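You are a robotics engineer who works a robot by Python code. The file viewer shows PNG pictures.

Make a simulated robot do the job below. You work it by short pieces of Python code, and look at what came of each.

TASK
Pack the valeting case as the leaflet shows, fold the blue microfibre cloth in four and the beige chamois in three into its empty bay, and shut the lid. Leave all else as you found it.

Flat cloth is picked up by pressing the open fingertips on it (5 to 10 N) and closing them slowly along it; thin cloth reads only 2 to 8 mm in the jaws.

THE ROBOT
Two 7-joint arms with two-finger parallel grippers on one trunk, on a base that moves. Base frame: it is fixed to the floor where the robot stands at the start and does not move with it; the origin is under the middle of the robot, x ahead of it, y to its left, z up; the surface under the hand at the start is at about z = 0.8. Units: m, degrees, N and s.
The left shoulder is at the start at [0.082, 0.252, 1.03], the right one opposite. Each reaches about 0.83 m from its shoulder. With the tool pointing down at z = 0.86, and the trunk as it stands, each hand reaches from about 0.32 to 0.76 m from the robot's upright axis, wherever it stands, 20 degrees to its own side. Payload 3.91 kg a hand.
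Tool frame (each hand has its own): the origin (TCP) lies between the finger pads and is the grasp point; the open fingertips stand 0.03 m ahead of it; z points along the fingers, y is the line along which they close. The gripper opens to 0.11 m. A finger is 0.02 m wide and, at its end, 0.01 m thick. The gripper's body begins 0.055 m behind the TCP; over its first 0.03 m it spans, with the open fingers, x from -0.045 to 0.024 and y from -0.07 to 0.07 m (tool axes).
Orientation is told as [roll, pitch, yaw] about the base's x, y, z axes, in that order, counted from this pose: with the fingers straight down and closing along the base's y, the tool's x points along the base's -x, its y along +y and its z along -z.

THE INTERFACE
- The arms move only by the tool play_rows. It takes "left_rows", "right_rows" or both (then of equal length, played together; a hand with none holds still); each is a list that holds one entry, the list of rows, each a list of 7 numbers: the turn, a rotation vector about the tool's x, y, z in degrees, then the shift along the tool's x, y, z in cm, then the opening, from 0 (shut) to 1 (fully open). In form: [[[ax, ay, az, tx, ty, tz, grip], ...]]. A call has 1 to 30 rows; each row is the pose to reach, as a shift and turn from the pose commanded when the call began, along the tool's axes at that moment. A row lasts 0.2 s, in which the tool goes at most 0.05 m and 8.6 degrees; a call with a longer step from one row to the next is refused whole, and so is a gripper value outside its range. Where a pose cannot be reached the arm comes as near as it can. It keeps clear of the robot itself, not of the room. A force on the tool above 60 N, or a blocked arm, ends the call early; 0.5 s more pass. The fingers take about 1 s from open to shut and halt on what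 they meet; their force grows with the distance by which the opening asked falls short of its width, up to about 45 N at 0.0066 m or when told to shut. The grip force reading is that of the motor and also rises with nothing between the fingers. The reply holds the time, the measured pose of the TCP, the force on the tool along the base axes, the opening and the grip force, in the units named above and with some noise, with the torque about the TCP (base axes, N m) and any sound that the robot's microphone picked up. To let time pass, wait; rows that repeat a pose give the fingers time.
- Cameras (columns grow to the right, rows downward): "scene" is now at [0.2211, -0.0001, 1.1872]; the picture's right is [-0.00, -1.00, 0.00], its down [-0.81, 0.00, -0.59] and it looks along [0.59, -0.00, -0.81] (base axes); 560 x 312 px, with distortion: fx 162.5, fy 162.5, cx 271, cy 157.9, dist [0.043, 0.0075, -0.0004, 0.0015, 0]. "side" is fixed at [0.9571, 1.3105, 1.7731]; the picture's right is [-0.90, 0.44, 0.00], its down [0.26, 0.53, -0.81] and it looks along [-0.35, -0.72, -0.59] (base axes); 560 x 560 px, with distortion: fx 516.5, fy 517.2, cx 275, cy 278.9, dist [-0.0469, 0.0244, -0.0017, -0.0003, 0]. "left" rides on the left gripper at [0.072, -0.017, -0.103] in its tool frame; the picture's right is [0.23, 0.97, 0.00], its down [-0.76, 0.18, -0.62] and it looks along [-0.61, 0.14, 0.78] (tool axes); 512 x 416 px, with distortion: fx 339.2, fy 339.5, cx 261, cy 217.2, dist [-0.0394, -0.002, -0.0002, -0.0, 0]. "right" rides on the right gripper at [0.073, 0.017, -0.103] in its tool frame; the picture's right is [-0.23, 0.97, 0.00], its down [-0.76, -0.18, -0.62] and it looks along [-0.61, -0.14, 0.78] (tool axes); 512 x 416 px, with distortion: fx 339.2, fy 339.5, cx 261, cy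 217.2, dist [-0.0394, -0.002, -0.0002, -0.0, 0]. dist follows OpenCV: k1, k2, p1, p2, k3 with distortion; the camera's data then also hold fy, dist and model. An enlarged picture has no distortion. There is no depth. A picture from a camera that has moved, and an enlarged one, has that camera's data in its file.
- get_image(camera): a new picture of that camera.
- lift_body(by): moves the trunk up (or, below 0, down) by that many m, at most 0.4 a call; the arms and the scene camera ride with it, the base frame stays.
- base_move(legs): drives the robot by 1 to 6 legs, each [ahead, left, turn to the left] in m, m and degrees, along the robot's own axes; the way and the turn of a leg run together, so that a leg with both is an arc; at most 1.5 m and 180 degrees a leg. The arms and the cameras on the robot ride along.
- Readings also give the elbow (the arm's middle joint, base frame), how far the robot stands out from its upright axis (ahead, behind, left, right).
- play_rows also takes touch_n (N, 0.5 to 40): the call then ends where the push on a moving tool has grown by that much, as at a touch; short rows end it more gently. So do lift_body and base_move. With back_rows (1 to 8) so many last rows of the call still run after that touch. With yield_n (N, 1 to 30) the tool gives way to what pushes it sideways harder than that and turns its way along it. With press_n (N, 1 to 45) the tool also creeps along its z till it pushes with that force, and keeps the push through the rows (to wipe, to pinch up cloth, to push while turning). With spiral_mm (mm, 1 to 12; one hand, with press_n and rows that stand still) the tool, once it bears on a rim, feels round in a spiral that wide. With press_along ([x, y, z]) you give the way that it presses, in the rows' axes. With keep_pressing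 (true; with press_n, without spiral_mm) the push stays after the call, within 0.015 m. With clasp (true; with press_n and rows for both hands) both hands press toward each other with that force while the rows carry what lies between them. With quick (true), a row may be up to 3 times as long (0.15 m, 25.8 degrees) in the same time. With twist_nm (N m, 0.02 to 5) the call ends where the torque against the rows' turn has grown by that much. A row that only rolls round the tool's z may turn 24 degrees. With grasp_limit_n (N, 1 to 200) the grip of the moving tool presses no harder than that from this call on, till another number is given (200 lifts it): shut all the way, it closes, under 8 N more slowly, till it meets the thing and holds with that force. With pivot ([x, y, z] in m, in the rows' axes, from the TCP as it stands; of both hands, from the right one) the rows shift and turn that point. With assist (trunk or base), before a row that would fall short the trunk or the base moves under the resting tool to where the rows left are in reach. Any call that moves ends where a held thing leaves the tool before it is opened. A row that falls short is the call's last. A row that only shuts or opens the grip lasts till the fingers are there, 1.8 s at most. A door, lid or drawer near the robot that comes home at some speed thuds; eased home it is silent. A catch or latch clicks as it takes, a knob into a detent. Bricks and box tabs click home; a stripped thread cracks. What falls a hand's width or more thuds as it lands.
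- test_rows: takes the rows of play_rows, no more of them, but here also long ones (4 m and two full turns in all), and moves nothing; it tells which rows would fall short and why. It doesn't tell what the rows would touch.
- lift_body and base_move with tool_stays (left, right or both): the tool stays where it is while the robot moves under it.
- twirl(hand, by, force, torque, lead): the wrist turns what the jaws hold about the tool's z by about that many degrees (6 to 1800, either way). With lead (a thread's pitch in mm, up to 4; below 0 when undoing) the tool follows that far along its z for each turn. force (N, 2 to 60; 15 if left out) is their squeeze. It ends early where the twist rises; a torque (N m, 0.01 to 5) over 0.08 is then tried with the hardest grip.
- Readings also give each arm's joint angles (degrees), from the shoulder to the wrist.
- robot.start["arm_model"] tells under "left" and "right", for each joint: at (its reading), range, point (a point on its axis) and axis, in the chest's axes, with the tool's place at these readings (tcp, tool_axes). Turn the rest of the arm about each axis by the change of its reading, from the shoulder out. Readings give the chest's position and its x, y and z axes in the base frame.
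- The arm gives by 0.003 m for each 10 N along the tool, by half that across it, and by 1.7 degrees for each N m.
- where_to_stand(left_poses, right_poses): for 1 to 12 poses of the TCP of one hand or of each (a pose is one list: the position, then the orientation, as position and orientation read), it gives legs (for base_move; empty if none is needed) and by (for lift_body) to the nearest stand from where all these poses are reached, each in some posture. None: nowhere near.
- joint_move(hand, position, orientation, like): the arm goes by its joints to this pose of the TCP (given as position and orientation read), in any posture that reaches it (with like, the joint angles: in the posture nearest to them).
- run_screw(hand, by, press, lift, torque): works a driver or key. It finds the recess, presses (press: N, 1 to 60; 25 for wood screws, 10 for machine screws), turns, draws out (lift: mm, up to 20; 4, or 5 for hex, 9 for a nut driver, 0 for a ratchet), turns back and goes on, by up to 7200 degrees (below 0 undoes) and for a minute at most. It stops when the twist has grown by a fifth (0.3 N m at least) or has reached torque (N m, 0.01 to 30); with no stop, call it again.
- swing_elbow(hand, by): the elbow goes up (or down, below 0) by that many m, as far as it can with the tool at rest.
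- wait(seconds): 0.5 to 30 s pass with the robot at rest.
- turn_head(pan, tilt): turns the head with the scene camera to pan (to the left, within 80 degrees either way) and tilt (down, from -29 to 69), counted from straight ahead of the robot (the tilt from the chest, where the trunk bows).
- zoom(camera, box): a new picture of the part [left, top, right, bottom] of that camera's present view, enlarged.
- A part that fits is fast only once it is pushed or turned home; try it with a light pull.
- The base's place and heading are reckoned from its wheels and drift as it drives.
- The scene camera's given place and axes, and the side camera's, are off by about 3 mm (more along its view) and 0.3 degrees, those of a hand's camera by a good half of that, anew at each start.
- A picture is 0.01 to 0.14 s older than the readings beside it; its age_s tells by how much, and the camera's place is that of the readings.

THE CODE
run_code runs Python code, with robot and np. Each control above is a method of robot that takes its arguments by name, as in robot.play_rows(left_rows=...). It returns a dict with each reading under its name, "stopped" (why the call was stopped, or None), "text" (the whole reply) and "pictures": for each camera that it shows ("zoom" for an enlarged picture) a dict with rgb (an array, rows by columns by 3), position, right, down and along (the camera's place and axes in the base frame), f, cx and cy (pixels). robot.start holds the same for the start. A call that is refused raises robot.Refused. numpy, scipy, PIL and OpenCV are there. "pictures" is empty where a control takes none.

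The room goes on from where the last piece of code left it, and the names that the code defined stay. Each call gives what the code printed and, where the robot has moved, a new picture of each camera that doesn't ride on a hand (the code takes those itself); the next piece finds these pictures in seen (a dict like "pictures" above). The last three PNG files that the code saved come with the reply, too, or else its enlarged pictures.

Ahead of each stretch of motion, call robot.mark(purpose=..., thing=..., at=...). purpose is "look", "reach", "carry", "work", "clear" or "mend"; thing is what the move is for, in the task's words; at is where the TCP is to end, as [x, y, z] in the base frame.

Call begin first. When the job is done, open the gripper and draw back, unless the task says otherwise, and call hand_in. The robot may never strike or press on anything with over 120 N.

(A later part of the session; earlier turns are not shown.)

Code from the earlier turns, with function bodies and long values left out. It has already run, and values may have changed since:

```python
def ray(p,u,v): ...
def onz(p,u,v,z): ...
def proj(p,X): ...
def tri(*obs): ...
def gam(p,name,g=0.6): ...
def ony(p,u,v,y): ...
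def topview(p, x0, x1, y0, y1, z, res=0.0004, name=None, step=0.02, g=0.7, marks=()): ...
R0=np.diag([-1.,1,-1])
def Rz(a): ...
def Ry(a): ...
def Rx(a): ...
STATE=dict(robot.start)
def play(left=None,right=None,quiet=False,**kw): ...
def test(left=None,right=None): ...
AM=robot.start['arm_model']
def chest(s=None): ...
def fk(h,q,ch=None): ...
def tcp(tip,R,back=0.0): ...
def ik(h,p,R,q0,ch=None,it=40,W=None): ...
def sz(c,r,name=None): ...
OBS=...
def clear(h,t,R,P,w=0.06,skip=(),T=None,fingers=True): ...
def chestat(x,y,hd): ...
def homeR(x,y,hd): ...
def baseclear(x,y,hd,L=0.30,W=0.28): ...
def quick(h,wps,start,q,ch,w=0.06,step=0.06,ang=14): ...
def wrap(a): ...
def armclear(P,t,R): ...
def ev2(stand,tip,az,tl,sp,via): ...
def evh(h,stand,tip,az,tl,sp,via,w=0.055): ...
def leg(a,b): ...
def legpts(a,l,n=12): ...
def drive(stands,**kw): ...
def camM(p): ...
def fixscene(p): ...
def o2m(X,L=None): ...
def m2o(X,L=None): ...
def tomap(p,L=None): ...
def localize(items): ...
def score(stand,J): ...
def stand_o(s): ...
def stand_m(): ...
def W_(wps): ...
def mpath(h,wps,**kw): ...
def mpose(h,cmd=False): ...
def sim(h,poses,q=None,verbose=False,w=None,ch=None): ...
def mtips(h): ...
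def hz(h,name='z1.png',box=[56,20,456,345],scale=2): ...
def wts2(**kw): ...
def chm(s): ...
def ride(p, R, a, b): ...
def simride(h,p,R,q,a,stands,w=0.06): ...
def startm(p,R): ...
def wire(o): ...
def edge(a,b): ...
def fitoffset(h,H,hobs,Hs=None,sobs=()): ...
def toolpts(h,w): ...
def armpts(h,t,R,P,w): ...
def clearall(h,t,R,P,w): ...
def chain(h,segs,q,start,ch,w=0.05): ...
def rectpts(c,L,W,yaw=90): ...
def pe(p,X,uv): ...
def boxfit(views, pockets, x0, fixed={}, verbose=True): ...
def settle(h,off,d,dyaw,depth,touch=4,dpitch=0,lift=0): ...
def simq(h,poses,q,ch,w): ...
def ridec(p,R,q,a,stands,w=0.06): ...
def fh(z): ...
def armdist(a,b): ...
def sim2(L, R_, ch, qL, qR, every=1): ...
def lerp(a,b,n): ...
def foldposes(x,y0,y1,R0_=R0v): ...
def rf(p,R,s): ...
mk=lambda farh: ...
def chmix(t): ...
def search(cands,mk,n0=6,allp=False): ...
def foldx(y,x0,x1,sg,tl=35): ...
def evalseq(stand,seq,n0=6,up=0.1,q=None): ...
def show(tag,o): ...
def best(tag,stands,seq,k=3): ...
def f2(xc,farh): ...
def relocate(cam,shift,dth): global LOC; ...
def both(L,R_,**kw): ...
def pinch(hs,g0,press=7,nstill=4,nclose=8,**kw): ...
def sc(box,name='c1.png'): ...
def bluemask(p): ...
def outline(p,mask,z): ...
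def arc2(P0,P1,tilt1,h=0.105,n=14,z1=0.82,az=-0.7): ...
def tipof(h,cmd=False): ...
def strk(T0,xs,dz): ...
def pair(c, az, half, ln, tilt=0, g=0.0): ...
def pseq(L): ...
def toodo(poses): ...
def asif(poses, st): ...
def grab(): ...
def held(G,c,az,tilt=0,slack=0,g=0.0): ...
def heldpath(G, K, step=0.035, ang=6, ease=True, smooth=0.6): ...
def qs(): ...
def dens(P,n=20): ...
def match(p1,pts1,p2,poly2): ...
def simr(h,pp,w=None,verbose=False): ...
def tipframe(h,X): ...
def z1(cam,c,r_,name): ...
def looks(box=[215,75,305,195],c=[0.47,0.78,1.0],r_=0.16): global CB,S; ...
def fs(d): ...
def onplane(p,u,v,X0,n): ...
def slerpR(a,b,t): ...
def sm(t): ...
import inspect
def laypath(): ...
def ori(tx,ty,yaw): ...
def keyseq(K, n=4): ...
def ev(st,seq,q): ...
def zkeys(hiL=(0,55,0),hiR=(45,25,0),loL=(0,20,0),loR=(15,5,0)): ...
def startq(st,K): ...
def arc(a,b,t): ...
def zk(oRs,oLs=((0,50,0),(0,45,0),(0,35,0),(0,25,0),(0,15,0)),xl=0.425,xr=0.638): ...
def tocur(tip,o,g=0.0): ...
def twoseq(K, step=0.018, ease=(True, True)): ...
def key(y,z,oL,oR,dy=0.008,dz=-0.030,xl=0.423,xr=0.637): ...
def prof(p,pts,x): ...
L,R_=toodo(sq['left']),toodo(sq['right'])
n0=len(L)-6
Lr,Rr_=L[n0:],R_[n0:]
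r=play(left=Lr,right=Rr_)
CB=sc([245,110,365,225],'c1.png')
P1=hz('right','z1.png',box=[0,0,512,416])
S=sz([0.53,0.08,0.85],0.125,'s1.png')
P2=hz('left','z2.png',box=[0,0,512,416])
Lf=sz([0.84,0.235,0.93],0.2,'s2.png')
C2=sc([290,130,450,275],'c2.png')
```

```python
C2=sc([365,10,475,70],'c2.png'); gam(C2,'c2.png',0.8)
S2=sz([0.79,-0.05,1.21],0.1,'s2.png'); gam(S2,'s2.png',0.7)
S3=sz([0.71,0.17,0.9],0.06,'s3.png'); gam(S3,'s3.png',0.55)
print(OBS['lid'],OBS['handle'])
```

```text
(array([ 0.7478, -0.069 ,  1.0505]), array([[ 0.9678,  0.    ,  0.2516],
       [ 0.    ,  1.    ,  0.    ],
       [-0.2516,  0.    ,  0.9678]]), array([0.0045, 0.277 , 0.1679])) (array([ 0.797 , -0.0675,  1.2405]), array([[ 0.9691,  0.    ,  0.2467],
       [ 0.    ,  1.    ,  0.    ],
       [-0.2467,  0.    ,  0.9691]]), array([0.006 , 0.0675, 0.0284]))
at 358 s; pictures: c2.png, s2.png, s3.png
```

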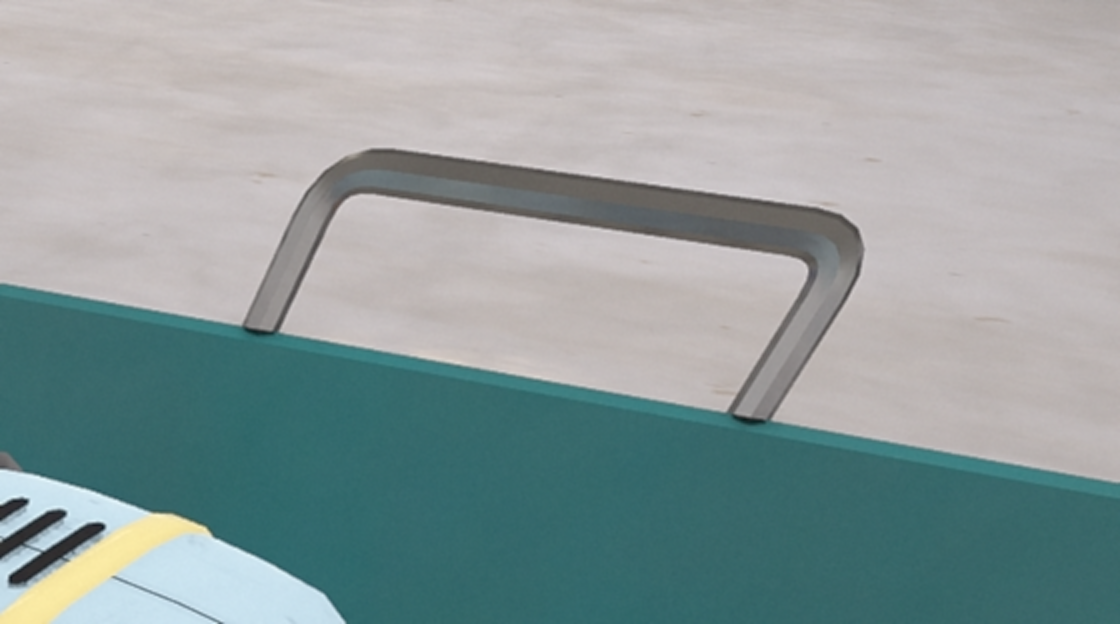

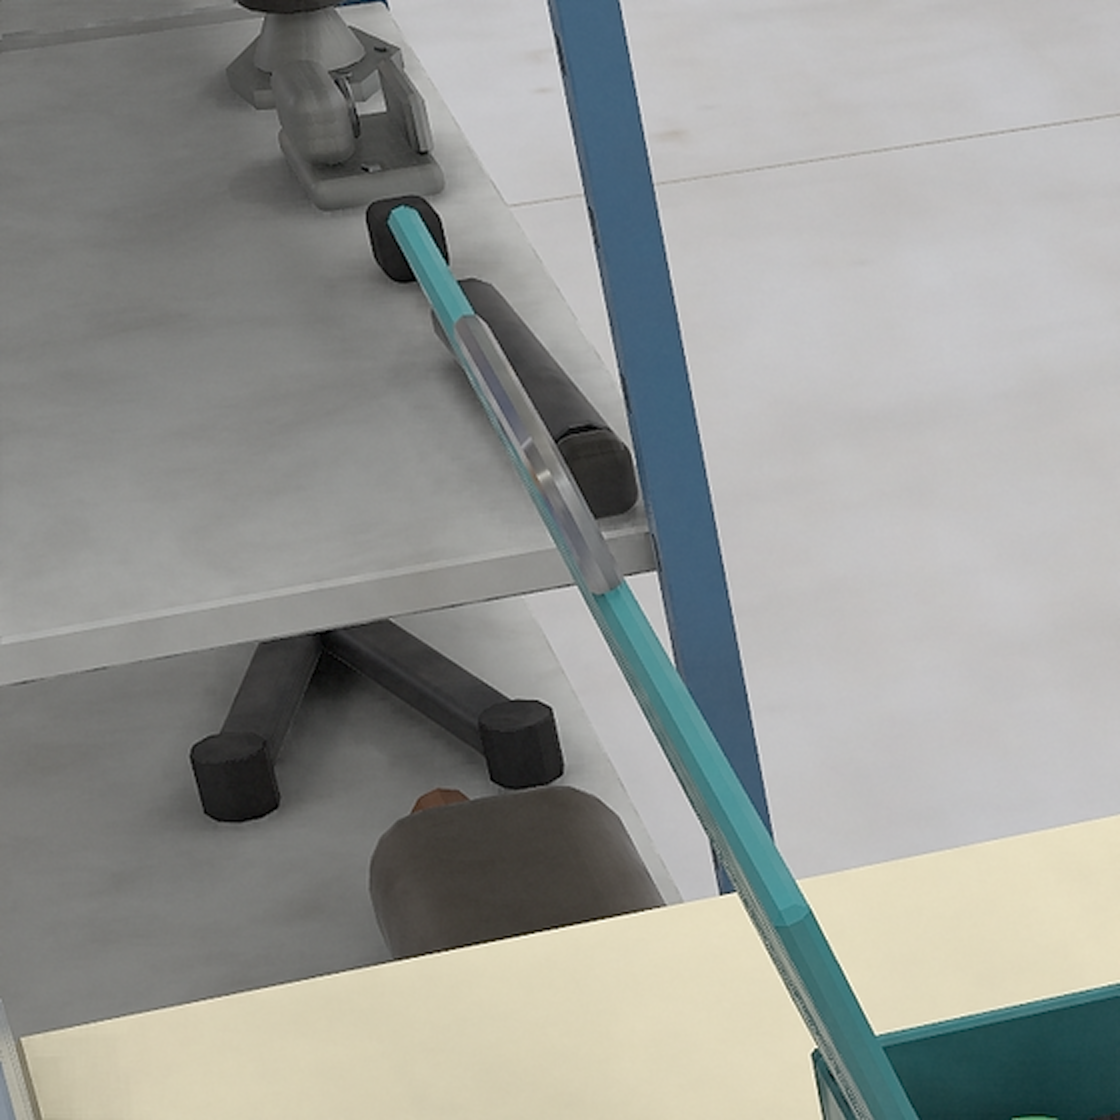

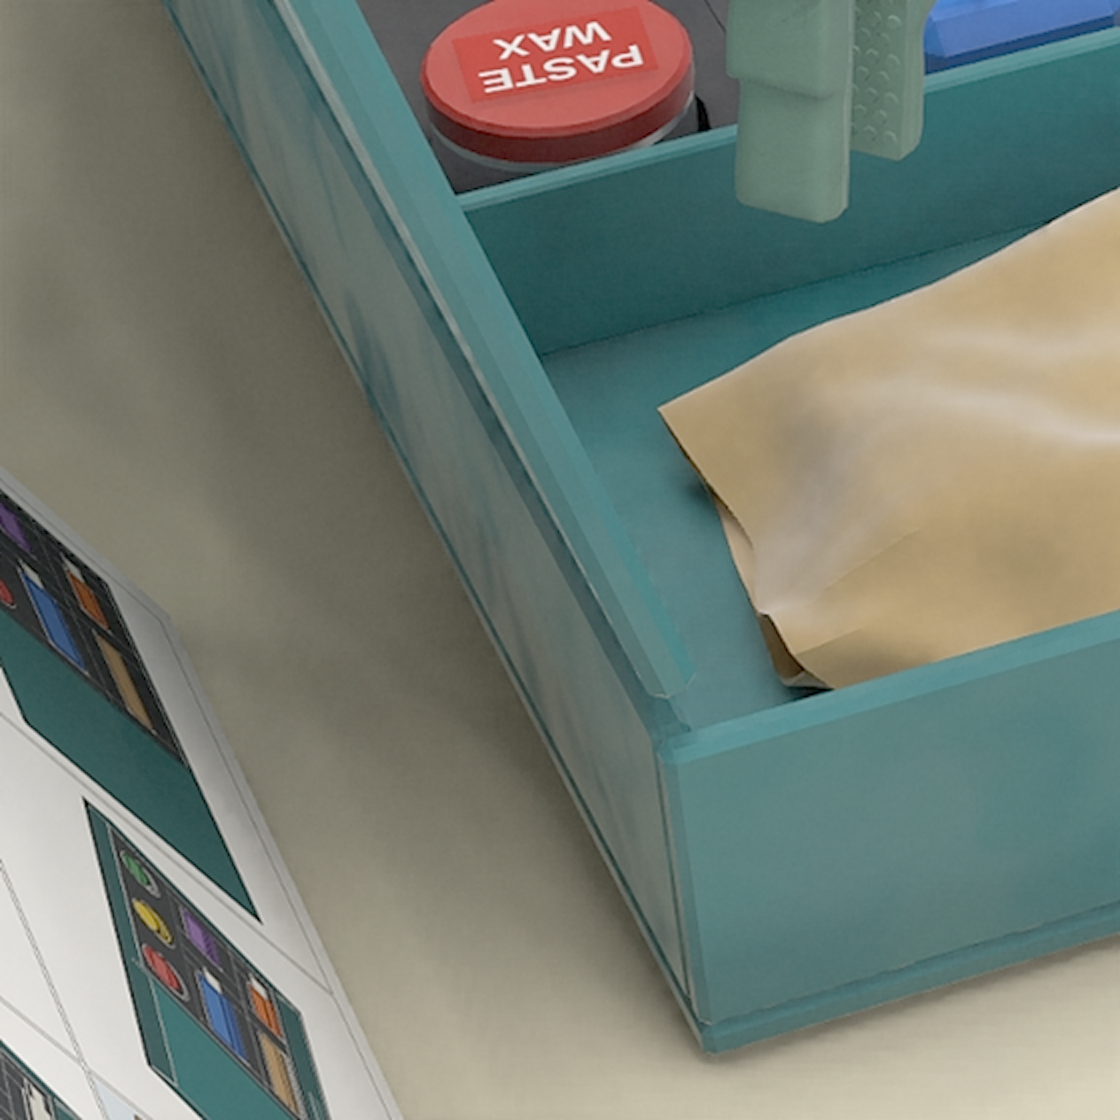

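```python
print('post L base',tri((C2,262,327),(S2,606,585)))
# lid plane from the side camera: top corner left, lower end left
top=ony(S2,792,915,0.207); low=ony(S3,668,688,0.207); print('top',top,'low',low,'rim corner',ony(S3,668,745,0.207),'len',np.linalg.norm(top-low),'ang',np.degrees(np.arctan2(top[2]-low[2],-(top[0]-low[0]))))
print('top right',ony(S2,403,212,-0.345))
dl=(top-low)/np.linalg.norm(top-low); nl=np.cross(dl,[0,1,0])
def onlid(p,u,v):
    o,d=ray(p,u,v) if isinstance(ray(p,u,v),tuple) else (np.array(p['position']),ray(p,u,v))
    return o+d*((top-o)@nl)/(d@nl)
for nm,uv in(('pL',(262,327)),('pR',(751,416)),('barL',(375,171)),('barM',(590,201)),('barR',(812,232)),('barM top',(592,178)),('barM bot',(588,224))):
    X=onlid(C2,*uv); print(nm,X,'radial',round((X-low)@dl,4))
C3=sc([355,150,440,195],'c3.png'); gam(C3,'c3.png',0.6)
```

```text
post L base (array([ 0.7914, -0.0099,  1.215 ]), [0.0008, 0.0008])
top [0.7904 0.207  1.2125] low [0.7063 0.207  0.8922] rim corner [0.7078 0.207  0.8789] len 0.3311137873675062 ang 104.70734387411734
top right [ 0.7891 -0.345   1.2131]
pL [ 0.7913 -0.0103  1.2158] radial 0.3345
pR [ 0.7912 -0.1308  1.2154] radial 0.3341
barL [ 0.8008 -0.0199  1.252 ] radial 0.372
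barM [ 0.8008 -0.0714  1.2521] radial 0.3721
barR [ 0.8008 -0.1203  1.2522] radial 0.3722
barM top [ 0.802  -0.0692  1.2565] radial 0.3767
barM bot [ 0.7996 -0.0736  1.2477] radial 0.3675
at 358 s; pictures: c3.png
```

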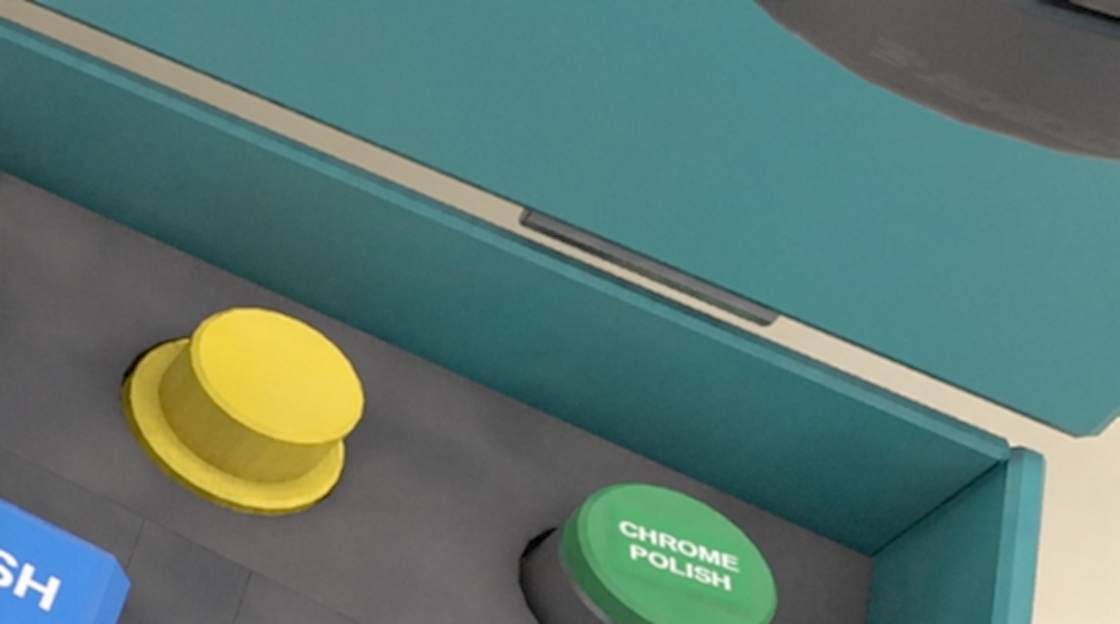

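```python
HG=np.array([0.7095,0,0.8863]); RBAR=0.3768; TH0=104.0; TH1=-0.7
def barp(th,y): return HG+[-RBAR*np.cos(np.radians(th)),y,RBAR*np.sin(np.radians(th))]
def Rh(phi,psi,yaw=-90): return Ry(-(90-phi))@Rx(psi)@Rz(yaw)@R0
def gpose(th,phi,psi,y=-0.075,past=0.018,yaw=-90):
    R=Rh(phi,psi,yaw); return (barp(th,y)-(0.03-past)*R[:,2],R)
LID0=OBS['lid']
def lidobs(th):
    M=Ry(th-TH0); return (HG+M@(LID0[0]-HG),M@LID0[1],LID0[2])
print(lidobs(TH1)[0])
def evlid(st,ph0,ph1,ps0,ps1,h='right',yaw=-90,q0=None,verbose=False):
    ch=chestat(*st); q=np.array(STATE[h+'_joint angles'] if q0 is None else q0,float); lim=np.array(AM[h]['range'])
    t,R,_=fk(h,q,ch); o=dict(err=0,mg=(999,),cl=(9,),q4=0)
    for p_,R_,g in lerp((t,R),gpose(TH0,ph0,ps0,yaw=yaw),8): q,e,P=ik(h,p_,R_,q,ch)
    o['q0']=np.round(q).astype(int).tolist()
    for s in np.linspace(0,1,12):
        th=TH0+(TH1-TH0)*s; p,R=gpose(th,ph0+(ph1-ph0)*s,ps0+(ps1-ps0)*s,yaw=yaw); q,e,P=ik(h,p,R,q,ch); m=np.minimum(q-lim[:,0],lim[:,1]-q)
        o['err']=max(o['err'],round(e,4))
        if m.min()<o['mg'][0]: o['mg']=(round(float(m.min())),int(m.argmin())+1,round(th))
        OBS['lid']=lidobs(th); c=clear(h,p,R,P,0.01,skip=('handle',),fingers=False); OBS['lid']=LID0
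        if c[0]<o['cl'][0]: o['cl']=c+(round(th),)
    o['q1']=np.round(q).astype(int).tolist(); return o
cur=stand_m(); print(cur)
for st in[cur,(-0.06,-0.155,35),(-0.1,-0.155,35),(-0.14,-0.155,35),(-0.1,-0.1,35),(-0.1,-0.05,20),(-0.06,-0.22,35),(-0.1,-0.22,35),(-0.1,0.05,0)]:
    for a in((55,55,15,25),(45,60,20,30),(60,45,20,35)):
        o=evlid(st,*a); print(np.round(st,2),a,o['err'],o['mg'],o['cl'],o['q0'],o['q1'])
```

```text
[ 0.541  -0.069   0.8816]
(np.float64(0.00986949107382325), np.float64(-0.15443275646278085), np.float64(34.76664030868453))
[ 0.01 -0.15 34.77] (55, 55, 15, 25) 0.0583 (0, 4, 37) (0.067, 'darkbox', 'lid', -1) [134, 40, -99, 62, -96, 74, -38] [106, 17, -136, 144, -162, 98, 78]
[ 0.01 -0.15 34.77] (45, 60, 20, 30) 0.0693 (0, 4, 47) (0.059, 'darkbox', 'lid', -1) [134, 47, -99, 74, -105, 64, -33] [117, 9, -145, 144, -164, 86, 93]
[ 0.01 -0.15 34.77] (60, 45, 20, 35) 0.0807 (0, 4, 47) (0.053, 'fore', 'lid', 18) [133, 41, -95, 57, -90, 74, -44] [112, -3, -147, 144, -164, 107, 95]
[-0.06 -0.16 35.  ] (55, 55, 15, 25) 0.0289 (0, 4, 28) (0.067, 'darkbox', 'lid', -1) [129, 23, -96, 19, -90, 71, -64] [120, 21, -146, 141, -163, 80, 80]
[-0.06 -0.16 35.  ] (45, 60, 20, 30) 0.035 (0, 4, 28) (0.059, 'darkbox', 'lid', -1) [129, 38, -97, 49, -98, 59, -50] [110, 43, -130, 142, -164, 75, 57]
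[-0.06 -0.16 35.  ] (60, 45, 20, 35) 0.434 (0, 4, 85) (-0.051, 'wrist', 'table', -1) [128, 19, -93, 6, -83, 74, -73] [62, -19, -147, 2, -164, 17, 64]
[-0.1  -0.16 35.  ] (55, 55, 15, 25) 0.3882 (0, 4, 85) (-0.049, 'fore', 'lid', -1) [127, 18, -97, 5, -85, 70, -73] [71, -12, -91, 2, -133, 16, -16]
[-0.1  -0.16 35.  ] (45, 60, 20, 30) 0.3922 (0, 4, 85) (-0.066, 'fore', 'lid', -1) [126, 21, -92, 11, -89, 58, -75] [72, -7, -60, 2, -114, 14, -64]
[-0.1  -0.16 35.  ] (60, 45, 20, 35) 0.0836 (0, 4, 28) (0.059, 'darkbox', 'lid', -1) [128, 27, -96, 21, -81, 72, -67] [126, 10, -147, 140, -164, 85, 86]
[-0.14 -0.16 35.  ] (55, 55, 15, 25) 0.0792 (5, 5, -1) (0.067, 'darkbox', 'lid', -1) [126, 26, -100, 20, -83, 67, -67] [118, 47, -134, 133, -159, 68, 50]
[-0.14 -0.16 35.  ] (45, 60, 20, 30) 0.0377 (1, 5, -1) (0.059, 'darkbox', 'lid', -1) [126, 24, -100, 14, -81, 56, -74] [81, 59, -96, 132, -163, 64, 28]
[-0.14 -0.16 35.  ] (60, 45, 20, 35) 0.0813 (0, 5, 9) (0.059, 'darkbox', 'lid', -1) [129, 23, -118, 12, -58, 69, -74] [4, -22, 15, 133, -164, 67, -98]
[-0.1 -0.1 35. ] (55, 55, 15, 25) 0.0415 (0, 4, 28) (0.067, 'darkbox', 'lid', -1) [129, 25, -97, 12, -85, 70, -74] [86, 63, -102, 144, -164, 77, 31]
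[-0.1 -0.1 35. ] (45, 60, 20, 30) 0.0418 (0, 4, 28) (0.059, 'darkbox', 'lid', -1) [128, 37, -94, 34, -92, 59, -66] [8, 46, -20, 143, -163, 73, -14]
[-0.1 -0.1 35. ] (60, 45, 20, 35) 0.0568 (0, 4, 37) (0.059, 'darkbox', 'lid', -1) [129, 27, -97, 12, -78, 74, -76] [-7, -20, 11, 142, -164, 66, -95]
[-0.1  -0.05 20.  ] (55, 55, 15, 25) 0.3861 (0, 4, 75) (-0.068, 'fore', 'lid', -1) [124, 10, -94, 5, -80, 69, -80] [72, -7, -55, 2, -103, 15, -93]
[-0.1  -0.05 20.  ] (45, 60, 20, 30) 0.0382 (0, 4, 18) (0.059, 'darkbox', 'lid', -1) [124, 19, -94, 22, -81, 56, -76] [71, 60, -88, 136, -161, 58, 12]
[-0.1  -0.05 20.  ] (60, 45, 20, 35) 0.0891 (0, 4, 28) (0.059, 'darkbox', 'lid', -1) [125, 18, -92, 18, -77, 72, -75] [1, 13, -9, 137, -163, 63, -68]
[-0.06 -0.22 35.  ] (55, 55, 15, 25) 0.3581 (0, 4, 85) (-0.029, 'wrist', 'wall_near', -1) [127, 11, -97, 5, -87, 70, -66] [72, -23, -90, 2, -153, 26, 3]
[-0.06 -0.22 35.  ] (45, 60, 20, 30) 0.0001 (2, 5, -1) (0.059, 'darkbox', 'lid', -1) [127, 25, -96, 32, -96, 58, -54] [112, 28, -132, 133, -162, 72, 68]
[-0.06 -0.22 35.  ] (60, 45, 20, 35) 0.0314 (0, 3, -1) (0.059, 'darkbox', 'lid', -1) [128, 16, -99, 12, -80, 72, -65] [121, 3, -147, 133, -164, 86, 89]
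[-0.1  -0.22 35.  ] (55, 55, 15, 25) 0.0649 (1, 4, 104) (0.067, 'darkbox', 'lid', -1) [125, 12, -98, 3, -84, 69, -69] [110, 30, -128, 128, -158, 75, 58]
[-0.1  -0.22 35.  ] (45, 60, 20, 30) 0.3443 (0, 4, 85) (-0.05, 'wrist', 'lid', -1) [124, 13, -95, 5, -86, 57, -72] [76, -15, -83, 2, -120, 20, -33]
[-0.1  -0.22 35.  ] (60, 45, 20, 35) 0.0659 (0, 5, 9) (0.059, 'darkbox', 'lid', -1) [129, 17, -112, 12, -66, 69, -67] [124, 7, -147, 130, -164, 78, 85]
[-0.1   0.05  0.  ] (55, 55, 15, 25) 0.1334 (1, 3, 104) (0.067, 'darkbox', 'lid', -1) [128, -3, -146, 11, -21, 63, -87] [101, 49, -118, 128, -159, 44, 13]
[-0.1   0.05  0.  ] (45, 60, 20, 30) 0.3195 (0, 4, 66) (-0.038, 'wrist', 'lid', -1) [119, -2, -86, 6, -74, 59, -94] [79, -3, -44, 2, -92, 41, -125]
[-0.1   0.05  0.  ] (60, 45, 20, 35) 0.166 (2, 5, -1) (0.059, 'darkbox', 'lid', -1) [122, 5, -89, 19, -72, 72, -82] [60, 57, -77, 126, -162, 36, -16]
at 358 s; pictures: none, as the robot has not moved
```

```python
def runq(h,q,poses,sts,ths):
    lim=np.array(AM[h]['range']); o=dict(err=0,mg=(999,),cl=(9,))
    for (p,R),st,th in zip(poses,sts,ths):
        q,e,P=ik(h,p,R,q,chestat(*st)); m=np.minimum(q-lim[:,0],lim[:,1]-q); o['err']=max(o['err'],round(e,4))
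        if m.min()<o['mg'][0]: o['mg']=(round(float(m.min())),int(m.argmin())+1,round(th))
        OBS['lid']=lidobs(th); c=clear(h,p,R,P,0.01,skip=('handle',),fingers=False); OBS['lid']=LID0
        if c[0]<o['cl'][0]: o['cl']=c+(round(th),)
    return q,o
def plan2(st2,ph=(65,55,50),ps=(15,20,25),thm=68):
    q=np.array(STATE['right_joint angles'],float); g0=gpose(TH0,ph[0],ps[0]); pre=(g0[0]-0.05*g0[1][:,2],g0[1])
    t,R=mpose('right'); A=[(p,R_) for p,R_,g in lerp((t,R),pre,8)]; q,_=runq('right',q,A,[cur]*8,[TH0]*8); qpre=q.copy()
    S_=np.linspace(0,1,6); ths=TH0+(thm-TH0)*S_
    q,o1=runq('right',q,[pre]+[gpose(th,ph[0]+(ph[1]-ph[0])*s,ps[0]+(ps[1]-ps[0])*s) for th,s in zip(ths,S_)],[cur]*7,[TH0]+list(ths))
    q,o2=runq('right',q,[gpose(thm,ph[1],ps[1])]*6,[arc(cur,st2,s) for s in np.linspace(0,1,7)[1:]],[thm]*6)
    S_=np.linspace(0,1,10); ths=thm+(TH1-thm)*S_
    q,o3=runq('right',q,[gpose(th,ph[1]+(ph[2]-ph[1])*s,ps[1]+(ps[2]-ps[1])*s) for th,s in zip(ths,S_)],[st2]*10,ths)
    print(np.round(st2,2),ph,ps,'|',o1['err'],o1['mg'],'|',o2['err'],o2['mg'],'|',o3['err'],o3['mg'],o3['cl'],np.round(qpre).astype(int).tolist(),np.round(q).astype(int).tolist())
for st2 in[(-0.16,-0.155,34.77),(-0.2,-0.155,34.77),(-0.24,-0.155,34.77),(-0.18,-0.22,34.77),(-0.2,-0.1,20)]:
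    for ph,ps in(((65,55,50),(15,20,25)),((62,60,60),(10,15,20))):
        plan2(st2,ph,ps)
```

```text
[-0.16 -0.16 34.77] (65, 55, 50) (15, 20, 25) | 0.0001 (26, 4, 68) | 0 (28, 1, 68) | 0.0202 (0, 5, -1) (0.07, 'darkbox', 'lid', -1) [138, 35, -96, 49, -87, 86, -46] [123, 34, -145, 130, -164, 67, 64]
[-0.16 -0.16 34.77] (62, 60, 60) (10, 15, 20) | 0.0002 (26, 1, 68) | 0 (27, 1, 68) | 0.0001 (11, 4, 15) (0.071, 'darkbox', 'lid', -1) [139, 34, -99, 51, -91, 86, -42] [105, 50, -119, 128, -152, 67, 38]
[-0.2  -0.16 34.77] (65, 55, 50) (15, 20, 25) | 0.0001 (26, 4, 68) | 0 (28, 1, 68) | 0.0112 (0, 5, -1) (0.07, 'darkbox', 'lid', -1) [138, 35, -96, 49, -87, 86, -46] [95, 55, -110, 125, -164, 65, 31]
[-0.2  -0.16 34.77] (62, 60, 60) (10, 15, 20) | 0.0002 (26, 1, 68) | 0 (27, 1, 68) | 0.0001 (16, 5, -1) (0.071, 'darkbox', 'lid', -1) [139, 34, -99, 51, -91, 86, -42] [105, 53, -117, 122, -148, 61, 32]
[-0.24 -0.16 34.77] (65, 55, 50) (15, 20, 25) | 0.0001 (26, 4, 68) | 0.0002 (28, 1, 68) | 0.0034 (2, 5, -1) (0.07, 'darkbox', 'lid', -1) [138, 35, -96, 49, -87, 86, -46] [77, 58, -87, 119, -162, 62, 16]
[-0.24 -0.16 34.77] (62, 60, 60) (10, 15, 20) | 0.0002 (26, 1, 68) | 0.0001 (28, 1, 68) | 0.0002 (19, 5, -1) (0.071, 'darkbox', 'lid', -1) [139, 34, -99, 51, -91, 86, -42] [105, 54, -116, 116, -145, 56, 25]
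[-0.18 -0.22 34.77] (65, 55, 50) (15, 20, 25) | 0.0001 (26, 4, 68) | 0 (28, 1, 68) | 0.0002 (2, 5, -1) (0.07, 'darkbox', 'lid', -1) [138, 35, -96, 49, -87, 86, -46] [103, 40, -119, 120, -162, 69, 42]
[-0.18 -0.22 34.77] (62, 60, 60) (10, 15, 20) | 0.0002 (26, 1, 68) | 0.0001 (28, 1, 68) | 0.0001 (19, 5, -1) (0.071, 'darkbox', 'lid', -1) [139, 34, -99, 51, -91, 86, -42] [106, 40, -117, 117, -145, 64, 37]
[-0.2 -0.1 20. ] (65, 55, 50) (15, 20, 25) | 0.0001 (26, 4, 68) | 0.0001 (29, 1, 68) | 0.0002 (2, 5, -1) (0.07, 'darkbox', 'lid', -1) [138, 35, -96, 49, -87, 86, -46] [89, 47, -102, 119, -162, 58, 18]
[-0.2 -0.1 20. ] (62, 60, 60) (10, 15, 20) | 0.0002 (26, 1, 68) | 0.0001 (28, 1, 68) | 0 (20, 5, -1) (0.071, 'darkbox', 'lid', -1) [139, 34, -99, 51, -91, 86, -42] [104, 43, -114, 115, -144, 55, 20]
at 358 s; pictures: none, as the robot has not moved
```

```python
for st2 in[(-0.2,-0.17,34.77),(-0.2,-0.12,20),(-0.18,-0.08,10),(-0.2,-0.16,25)]:
    for ph,ps in(((62,62,64),(10,10,10)),((62,62,62),(10,10,0)),((62,62,68),(10,10,15))):
        plan2(st2,ph,ps)
def arcrows(th0,th1,a0,a1,g,dth=3.5,ease=(True,True),y=-0.075):
    n=int(np.ceil(abs(th1-th0)/dth))+1; v=np.ones(n)
    if ease[0]: v[0]=0.4; v[1]=0.8
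    if ease[1]: v[-1]=0.4; v[-2]=0.8
    return [(*gpose(th0+(th1-th0)*s,a0[0]+(a1[0]-a0[0])*s,a0[1]+(a1[1]-a0[1])*s,y=y),g) for s in np.cumsum(v)/v.sum()]
for st2 in[(-0.2,-0.17,34.77),(-0.2,-0.12,20)]:
    test(right=asif(arcrows(68,TH1,(62,10),(64,10),0),st2))
```

```text
[-0.2  -0.17 34.77] (62, 62, 64) (10, 10, 10) | 0.0001 (23, 6, 68) | 0.0001 (25, 6, 68) | 0.0001 (24, 4, 15) (0.076, 'housing', 'lid', -1) [139, 34, -99, 51, -91, 86, -42] [109, 44, -118, 116, -133, 67, 30]
[-0.2  -0.17 34.77] (62, 62, 62) (10, 10, 0) | 0.0001 (23, 6, 68) | 0.0001 (25, 6, 68) | 0.0001 (27, 4, 15) (0.083, 'housing', 'lid', -1) [139, 34, -99, 51, -91, 86, -42] [111, 37, -119, 112, -126, 76, 31]
[-0.2  -0.17 34.77] (62, 62, 68) (10, 10, 15) | 0.0001 (23, 6, 68) | 0.0001 (25, 6, 68) | 0.0001 (24, 4, 15) (0.07, 'housing', 'lid', -1) [139, 34, -99, 51, -91, 86, -42] [108, 48, -116, 117, -132, 61, 26]
[-0.2  -0.12 20.  ] (62, 62, 64) (10, 10, 10) | 0.0001 (23, 6, 68) | 0.0001 (26, 6, 68) | 0.0001 (31, 4, 68) (0.076, 'housing', 'lid', -1) [139, 34, -99, 51, -91, 86, -42] [108, 33, -116, 109, -130, 62, 20]
[-0.2  -0.12 20.  ] (62, 62, 62) (10, 10, 0) | 0.0001 (23, 6, 68) | 0.0001 (26, 6, 68) | 0.0001 (29, 3, -1) (0.083, 'housing', 'lid', -1) [139, 34, -99, 51, -91, 86, -42] [111, 26, -118, 105, -125, 71, 22]
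[-0.2  -0.12 20.  ] (62, 62, 68) (10, 10, 15) | 0.0001 (23, 6, 68) | 0.0001 (26, 6, 68) | 0.0001 (31, 4, 68) (0.07, 'housing', 'lid', -1) [139, 34, -99, 51, -91, 86, -42] [107, 37, -113, 109, -127, 56, 15]
[-0.18 -0.08 10.  ] (62, 62, 64) (10, 10, 10) | 0.0001 (23, 6, 68) | 0.0001 (17, 4, 68) | 0.0001 (17, 4, 68) (0.076, 'housing', 'lid', -1) [139, 34, -99, 51, -91, 86, -42] [108, 27, -115, 108, -129, 60, 15]
[-0.18 -0.08 10.  ] (62, 62, 62) (10, 10, 0) | 0.0001 (23, 6, 68) | 0.0001 (17, 4, 68) | 0.0001 (17, 4, 68) (0.083, 'housing', 'lid', -1) [139, 34, -99, 51, -91, 86, -42] [111, 19, -118, 105, -126, 69, 19]
[-0.18 -0.08 10.  ] (62, 62, 68) (10, 10, 15) | 0.0001 (23, 6, 68) | 0.0001 (17, 4, 68) | 0.0001 (17, 4, 68) (0.07, 'housing', 'lid', -1) [139, 34, -99, 51, -91, 86, -42] [106, 30, -113, 107, -126, 55, 9]
[-0.2  -0.16 25.  ] (62, 62, 64) (10, 10, 10) | 0.0001 (23, 6, 68) | 0.0001 (26, 6, 68) | 0.0001 (31, 3, -1) (0.076, 'housing', 'lid', -1) [139, 34, -99, 51, -91, 86, -42] [109, 32, -116, 108, -129, 64, 24]
[-0.2  -0.16 25.  ] (62, 62, 62) (10, 10, 0) | 0.0001 (23, 6, 68) | 0.0001 (26, 6, 68) | 0.0001 (28, 3, -1) (0.083, 'housing', 'lid', -1) [139, 34, -99, 51, -91, 86, -42] [111, 25, -119, 104, -124, 73, 26]
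[-0.2  -0.16 25.  ] (62, 62, 68) (10, 10, 15) | 0.0001 (23, 6, 68) | 0.0001 (26, 6, 68) | 0.0001 (32, 4, 15) (0.07, 'housing', 'lid', -1) [139, 34, -99, 51, -91, 86, -42] [107, 36, -114, 109, -128, 58, 20]
21 rows: every row is in reach
21 rows: every row is in reach
at 358 s; pictures: scene, side
```

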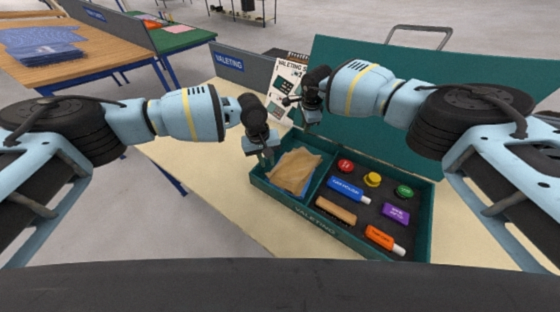

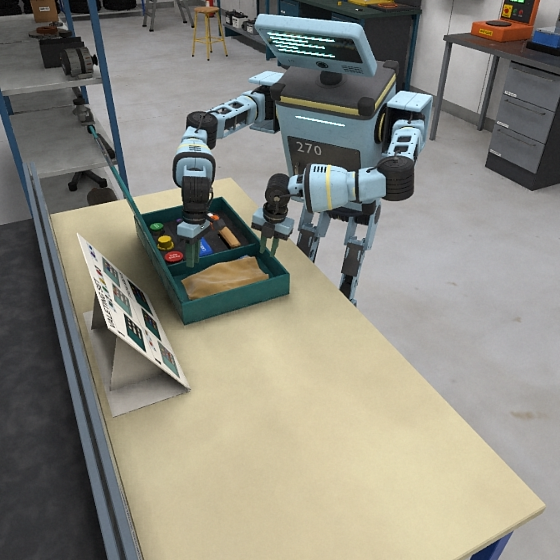

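```python
Rg=Rh(62,10); zg=Rg[:,2]; bar=barp(TH0,-0.075)
Rr=mpose('right',True)[1]; Rm=slerpR(Rr,Rg,0.6); RLp=ori(0,12,35)
Wr=[(tcp([0.665,0.02,1.11],Rm),Rm,0.3),(tcp([0.735,-0.06,1.265],Rg),Rg,0.38),(tcp(bar-0.04*zg,Rg),Rg,0.38)]
Wl=[(tcp([0.38,0.21,0.97],RLp),RLp,0.5)]
L,R_=both(Wl,Wr,step=0.04)
sim('right',R_); sim('left',L); show('',sim2(L,R_,chest(),*qs())); test(left=L,right=R_)
```

```text
sim 12 rows: clear ((0.022, 'finger', 'handle'), 10) joint margin (28, 6, 11) err 0.0 max dq 10 end q [139.  35. -98.  52. -91.  87. -42.]
sim 12 rows: clear ((0.051, 'finger', 'wall_near'), 0) joint margin (42, 6, 11) err 0.0001 max dq 1 end q [112.  30. -99. 101.  85. -73.  73.]
 0.0001 (28, 'right', 6, 11) (0.092, 'housing', 'cam', 0) [112, 30, -99, 101, 85, -73, 73] [139, 35, -98, 52, -91, 87, -42]
12 rows: every row is in reach
at 358 s; pictures: scene, side
```

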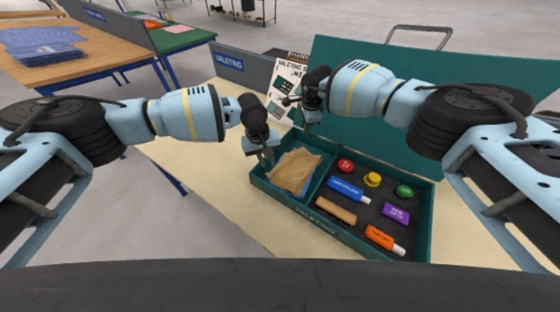

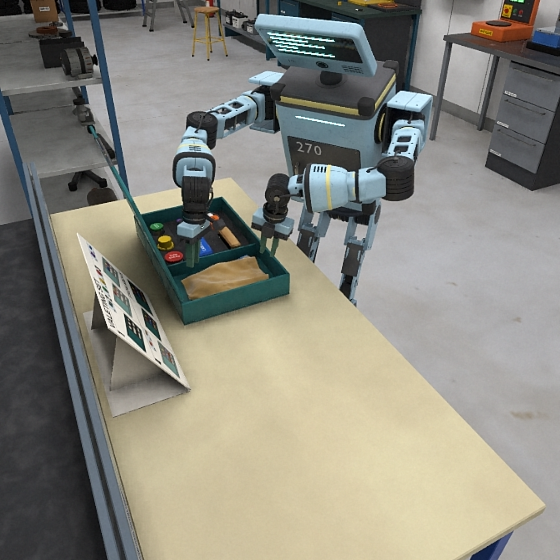

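```python
Wr=[(tcp([0.66,0.02,1.11],Rm),Rm,0.3),(tcp([0.728,-0.06,1.27],Rg),Rg,0.38),(tcp(bar-0.04*zg,Rg),Rg,0.38)]
L,R_=both(Wl,Wr,step=0.038)
robot.mark(purpose='reach',thing='lid',at=[float(v) for v in m2o(gpose(TH0,62,10)[0])])
r=play(left=L,right=R_); print(tipof('right'))
P1=hz('right','z1.png'); S2=sz([0.79,-0.07,1.27],0.09,'s2.png'); gam(S2,'s2.png',0.7)
CB=sc([245,110,365,225],'c1.png'); gam(CB,'c1.png',0.7)
```

```text
t 360.7 stopped: None
left [0.3312 0.225  0.999 ] [-7.1 -9.8 39.6] F [0.1, 0.5, -0.3] T [-0.07, 0.0, -0.02] w 0.0539 gf 0.0 
    elbow [0.0169, 0.359, 1.219] [111.4, 30.4, -97.7, 101.4, 84.0, -73.7, 72.5]
right [ 0.7454 -0.0442  1.3132] [ 28.2   8.9 -81.3] F [0.4, 0.3, -0.3] T [-0.04, 0.02, 0.0] w 0.0404 gf 0.0 
    elbow [0.4841, -0.303, 1.353] [139.2, 34.2, -98.6, 51.7, -90.5, 87.2, -42.0]
  | left joints allow a turn about the tool's z of: [240.0, -100.0] / right joints allow a turn about the tool's z of: [210.0, -130.0] / stops so far: 1
[ 0.7818 -0.0807  1.2871]
at 361 s; pictures: scene, side, z1.png, s2.png, c1.png
```

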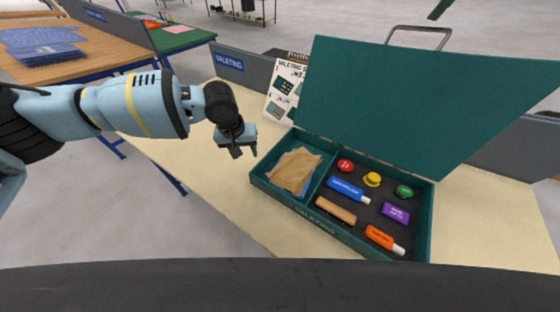

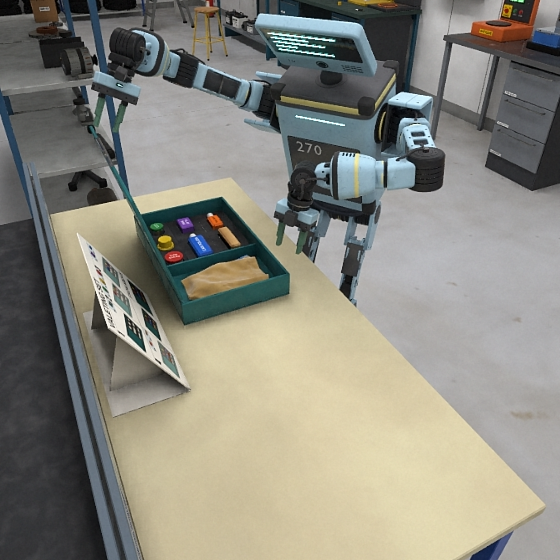

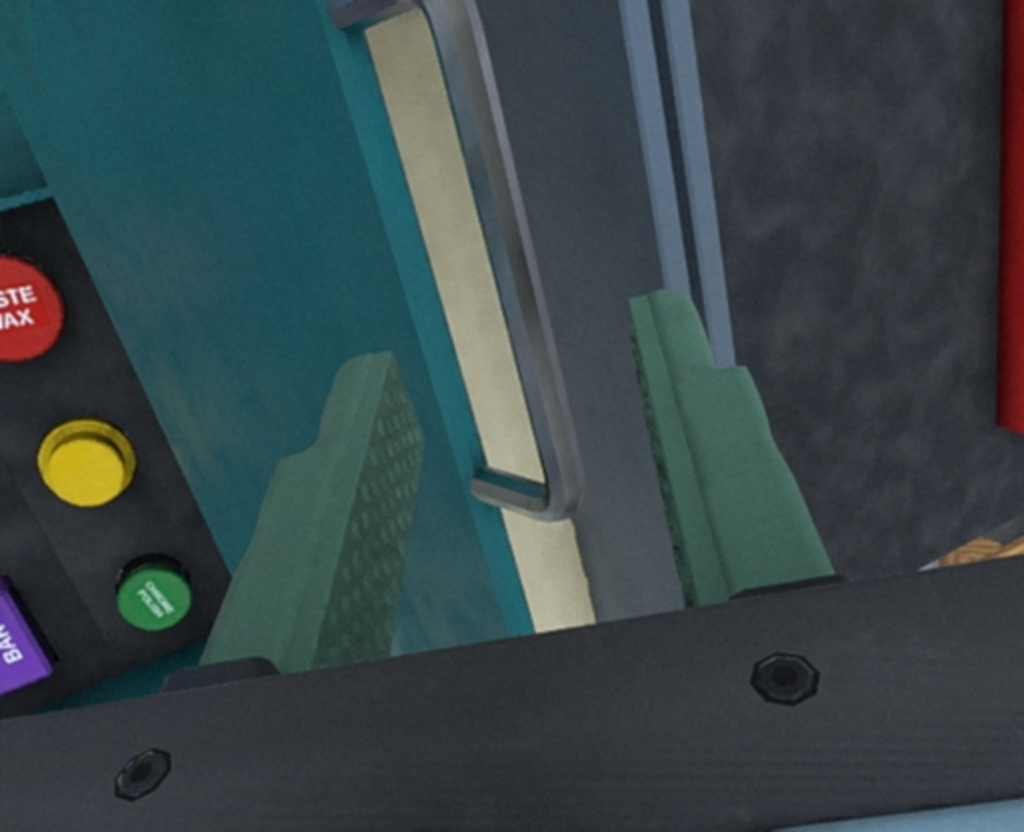

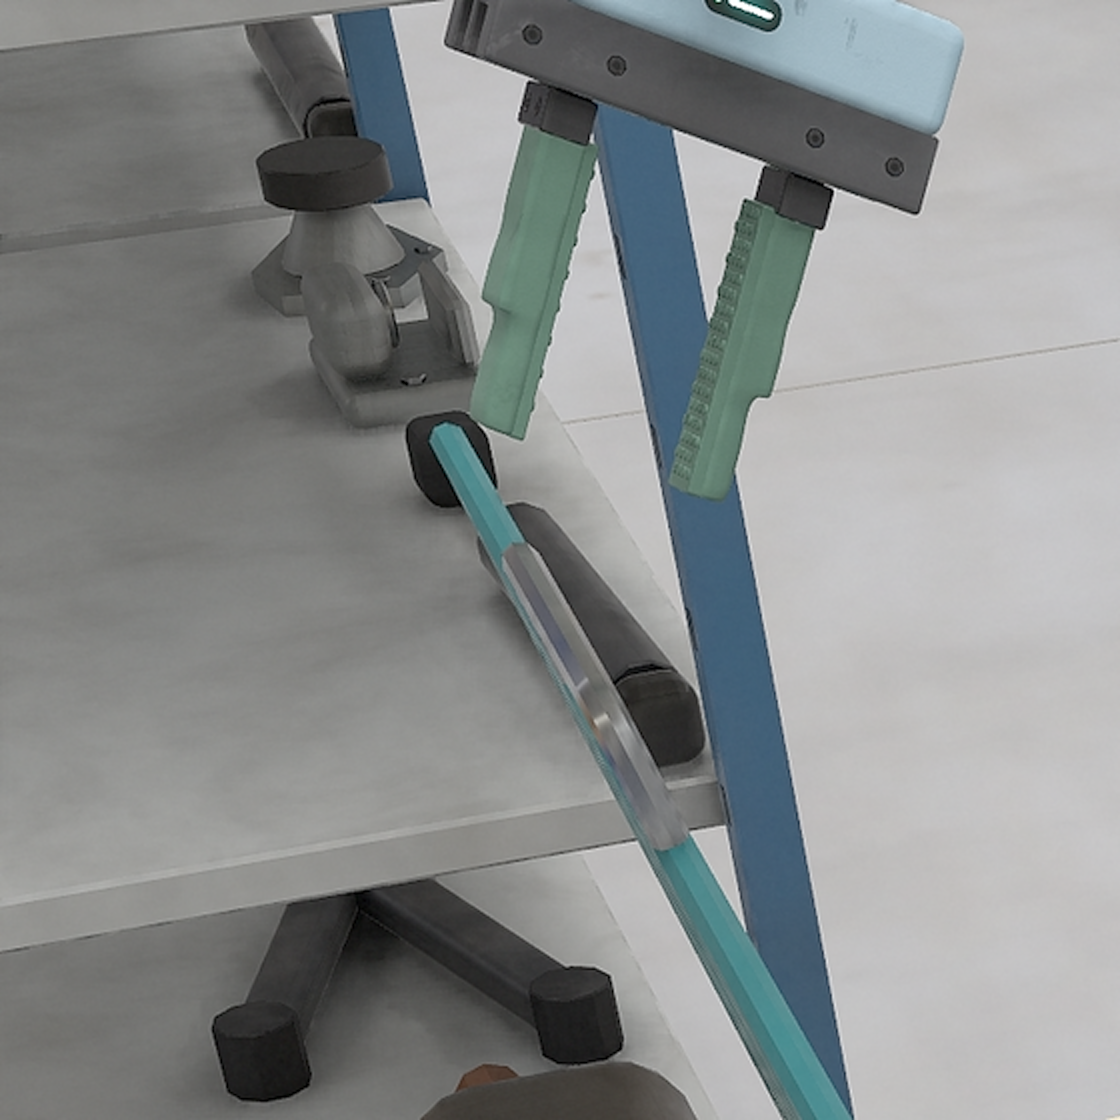

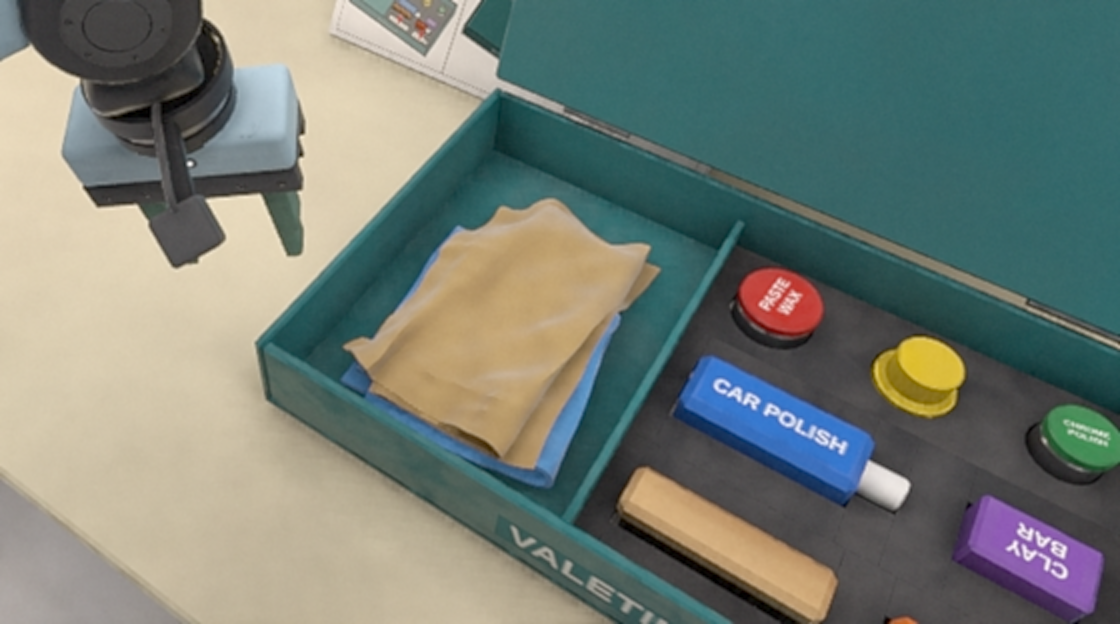

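```python
for y in(-0.02,-0.05,-0.075,-0.1,-0.12): print(y,proj(P1,barp(TH0,y)))
for uv,y in(((490,150),-0.04),((527,310),-0.075),((563,480),-0.122)):
    X=onplane(P1,*uv,bar,zg) if False else None
t=tipof('right'); p,R=mpose('right')
print('tips pred in side',proj(S2,t+0.0202*R[:,1]+0.01*R[:,0]),proj(S2,t-0.0202*R[:,1]+0.01*R[:,0]))
print('true', ony(S2,523,440,(t+0.0202*R[:,1]+0.01*R[:,0])[1])-(t+0.0202*R[:,1]+0.01*R[:,0]), ony(S2,700,497,(t-0.0202*R[:,1]+0.01*R[:,0])[1])-(t-0.0202*R[:,1]+0.01*R[:,0]))
for uv in((490,150),(527,310),(556,440)):
    X=onz(P1,*uv,1.252); print(X,tipframe('right',X))
print(onz(P1,478,485,1.2155),onz(P1,340,15,1.2155))
```

```text
-0.02 [[458.0497   4.348 ]]
-0.05 [[496.516  171.1491]]
-0.075 [[524.1224 290.8585]]
-0.1 [[548.4525 396.3605]]
-0.12 [[565.9317 472.1554]]
tips pred in side [[526.2152 445.6858]] [[682.7443 495.9464]]
true [0.0005 0.     0.0015] [-0.0042 -0.     -0.001 ]
[ 0.8003 -0.0458  1.252 ] [ 0.0274 -0.      0.0451]
[ 0.8003 -0.0792  1.252 ] [-0.0054 -0.0001  0.0393]
[ 0.8   -0.111  1.252] [-0.0367 -0.0003  0.0336]
[ 0.7887 -0.1319  1.2155] [ 0.7882 -0.0146  1.2155]
at 361 s; pictures: none, as the robot has not moved
```

```python
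g0=gpose(TH0,62,10)
pr=mpath('right',[(g0[0],g0[1],0.25)],n=4)
r=play(right=pr,quiet=True)
r=play(right=[(pr[-1][0],pr[-1][1],0.0)]*2,grasp_limit_n=20)
A=toodo(arcrows(TH0,99,(62,10),(62,10),0.0,dth=1.5,ease=(True,False)))
robot.mark(purpose='work',thing='lid',at=[float(v) for v in m2o(gpose(68,62,10)[0])])
r=play(right=A,touch_n=12)
P1=hz('right','z1.png')
```

```text
t 363.7 stopped: None
right [ 0.7705 -0.0318  1.2617] [ 28.2   8.7 -81.1] F [-2.0, 1.1, 0.0] T [-0.06, 0.06, 0.07] w 0.0097 gf 20.1 
    elbow [0.4932, -0.291, 1.3278] [133.6, 33.4, -98.9, 48.9, -91.6, 81.8, -43.4]
  | right joints allow a turn about the tool's z of: [210.0, -120.0] / stops so far: 1
t 365.6 stopped: None
right [ 0.7399 -0.0341  1.2678] [ 28.3   8.6 -81.1] F [1.4, 1.7, -1.5] T [-0.15, -0.06, 0.05] w 0.0097 gf 19.9 
    elbow [0.4929, -0.317, 1.337] [136.9, 37.4, -100.9, 60.5, -91.1, 83.0, -36.2]
  | right joints allow a turn about the tool's z of: [200.0, -130.0] / stops so far: 1
at 366 s; pictures: scene, side, z1.png
```

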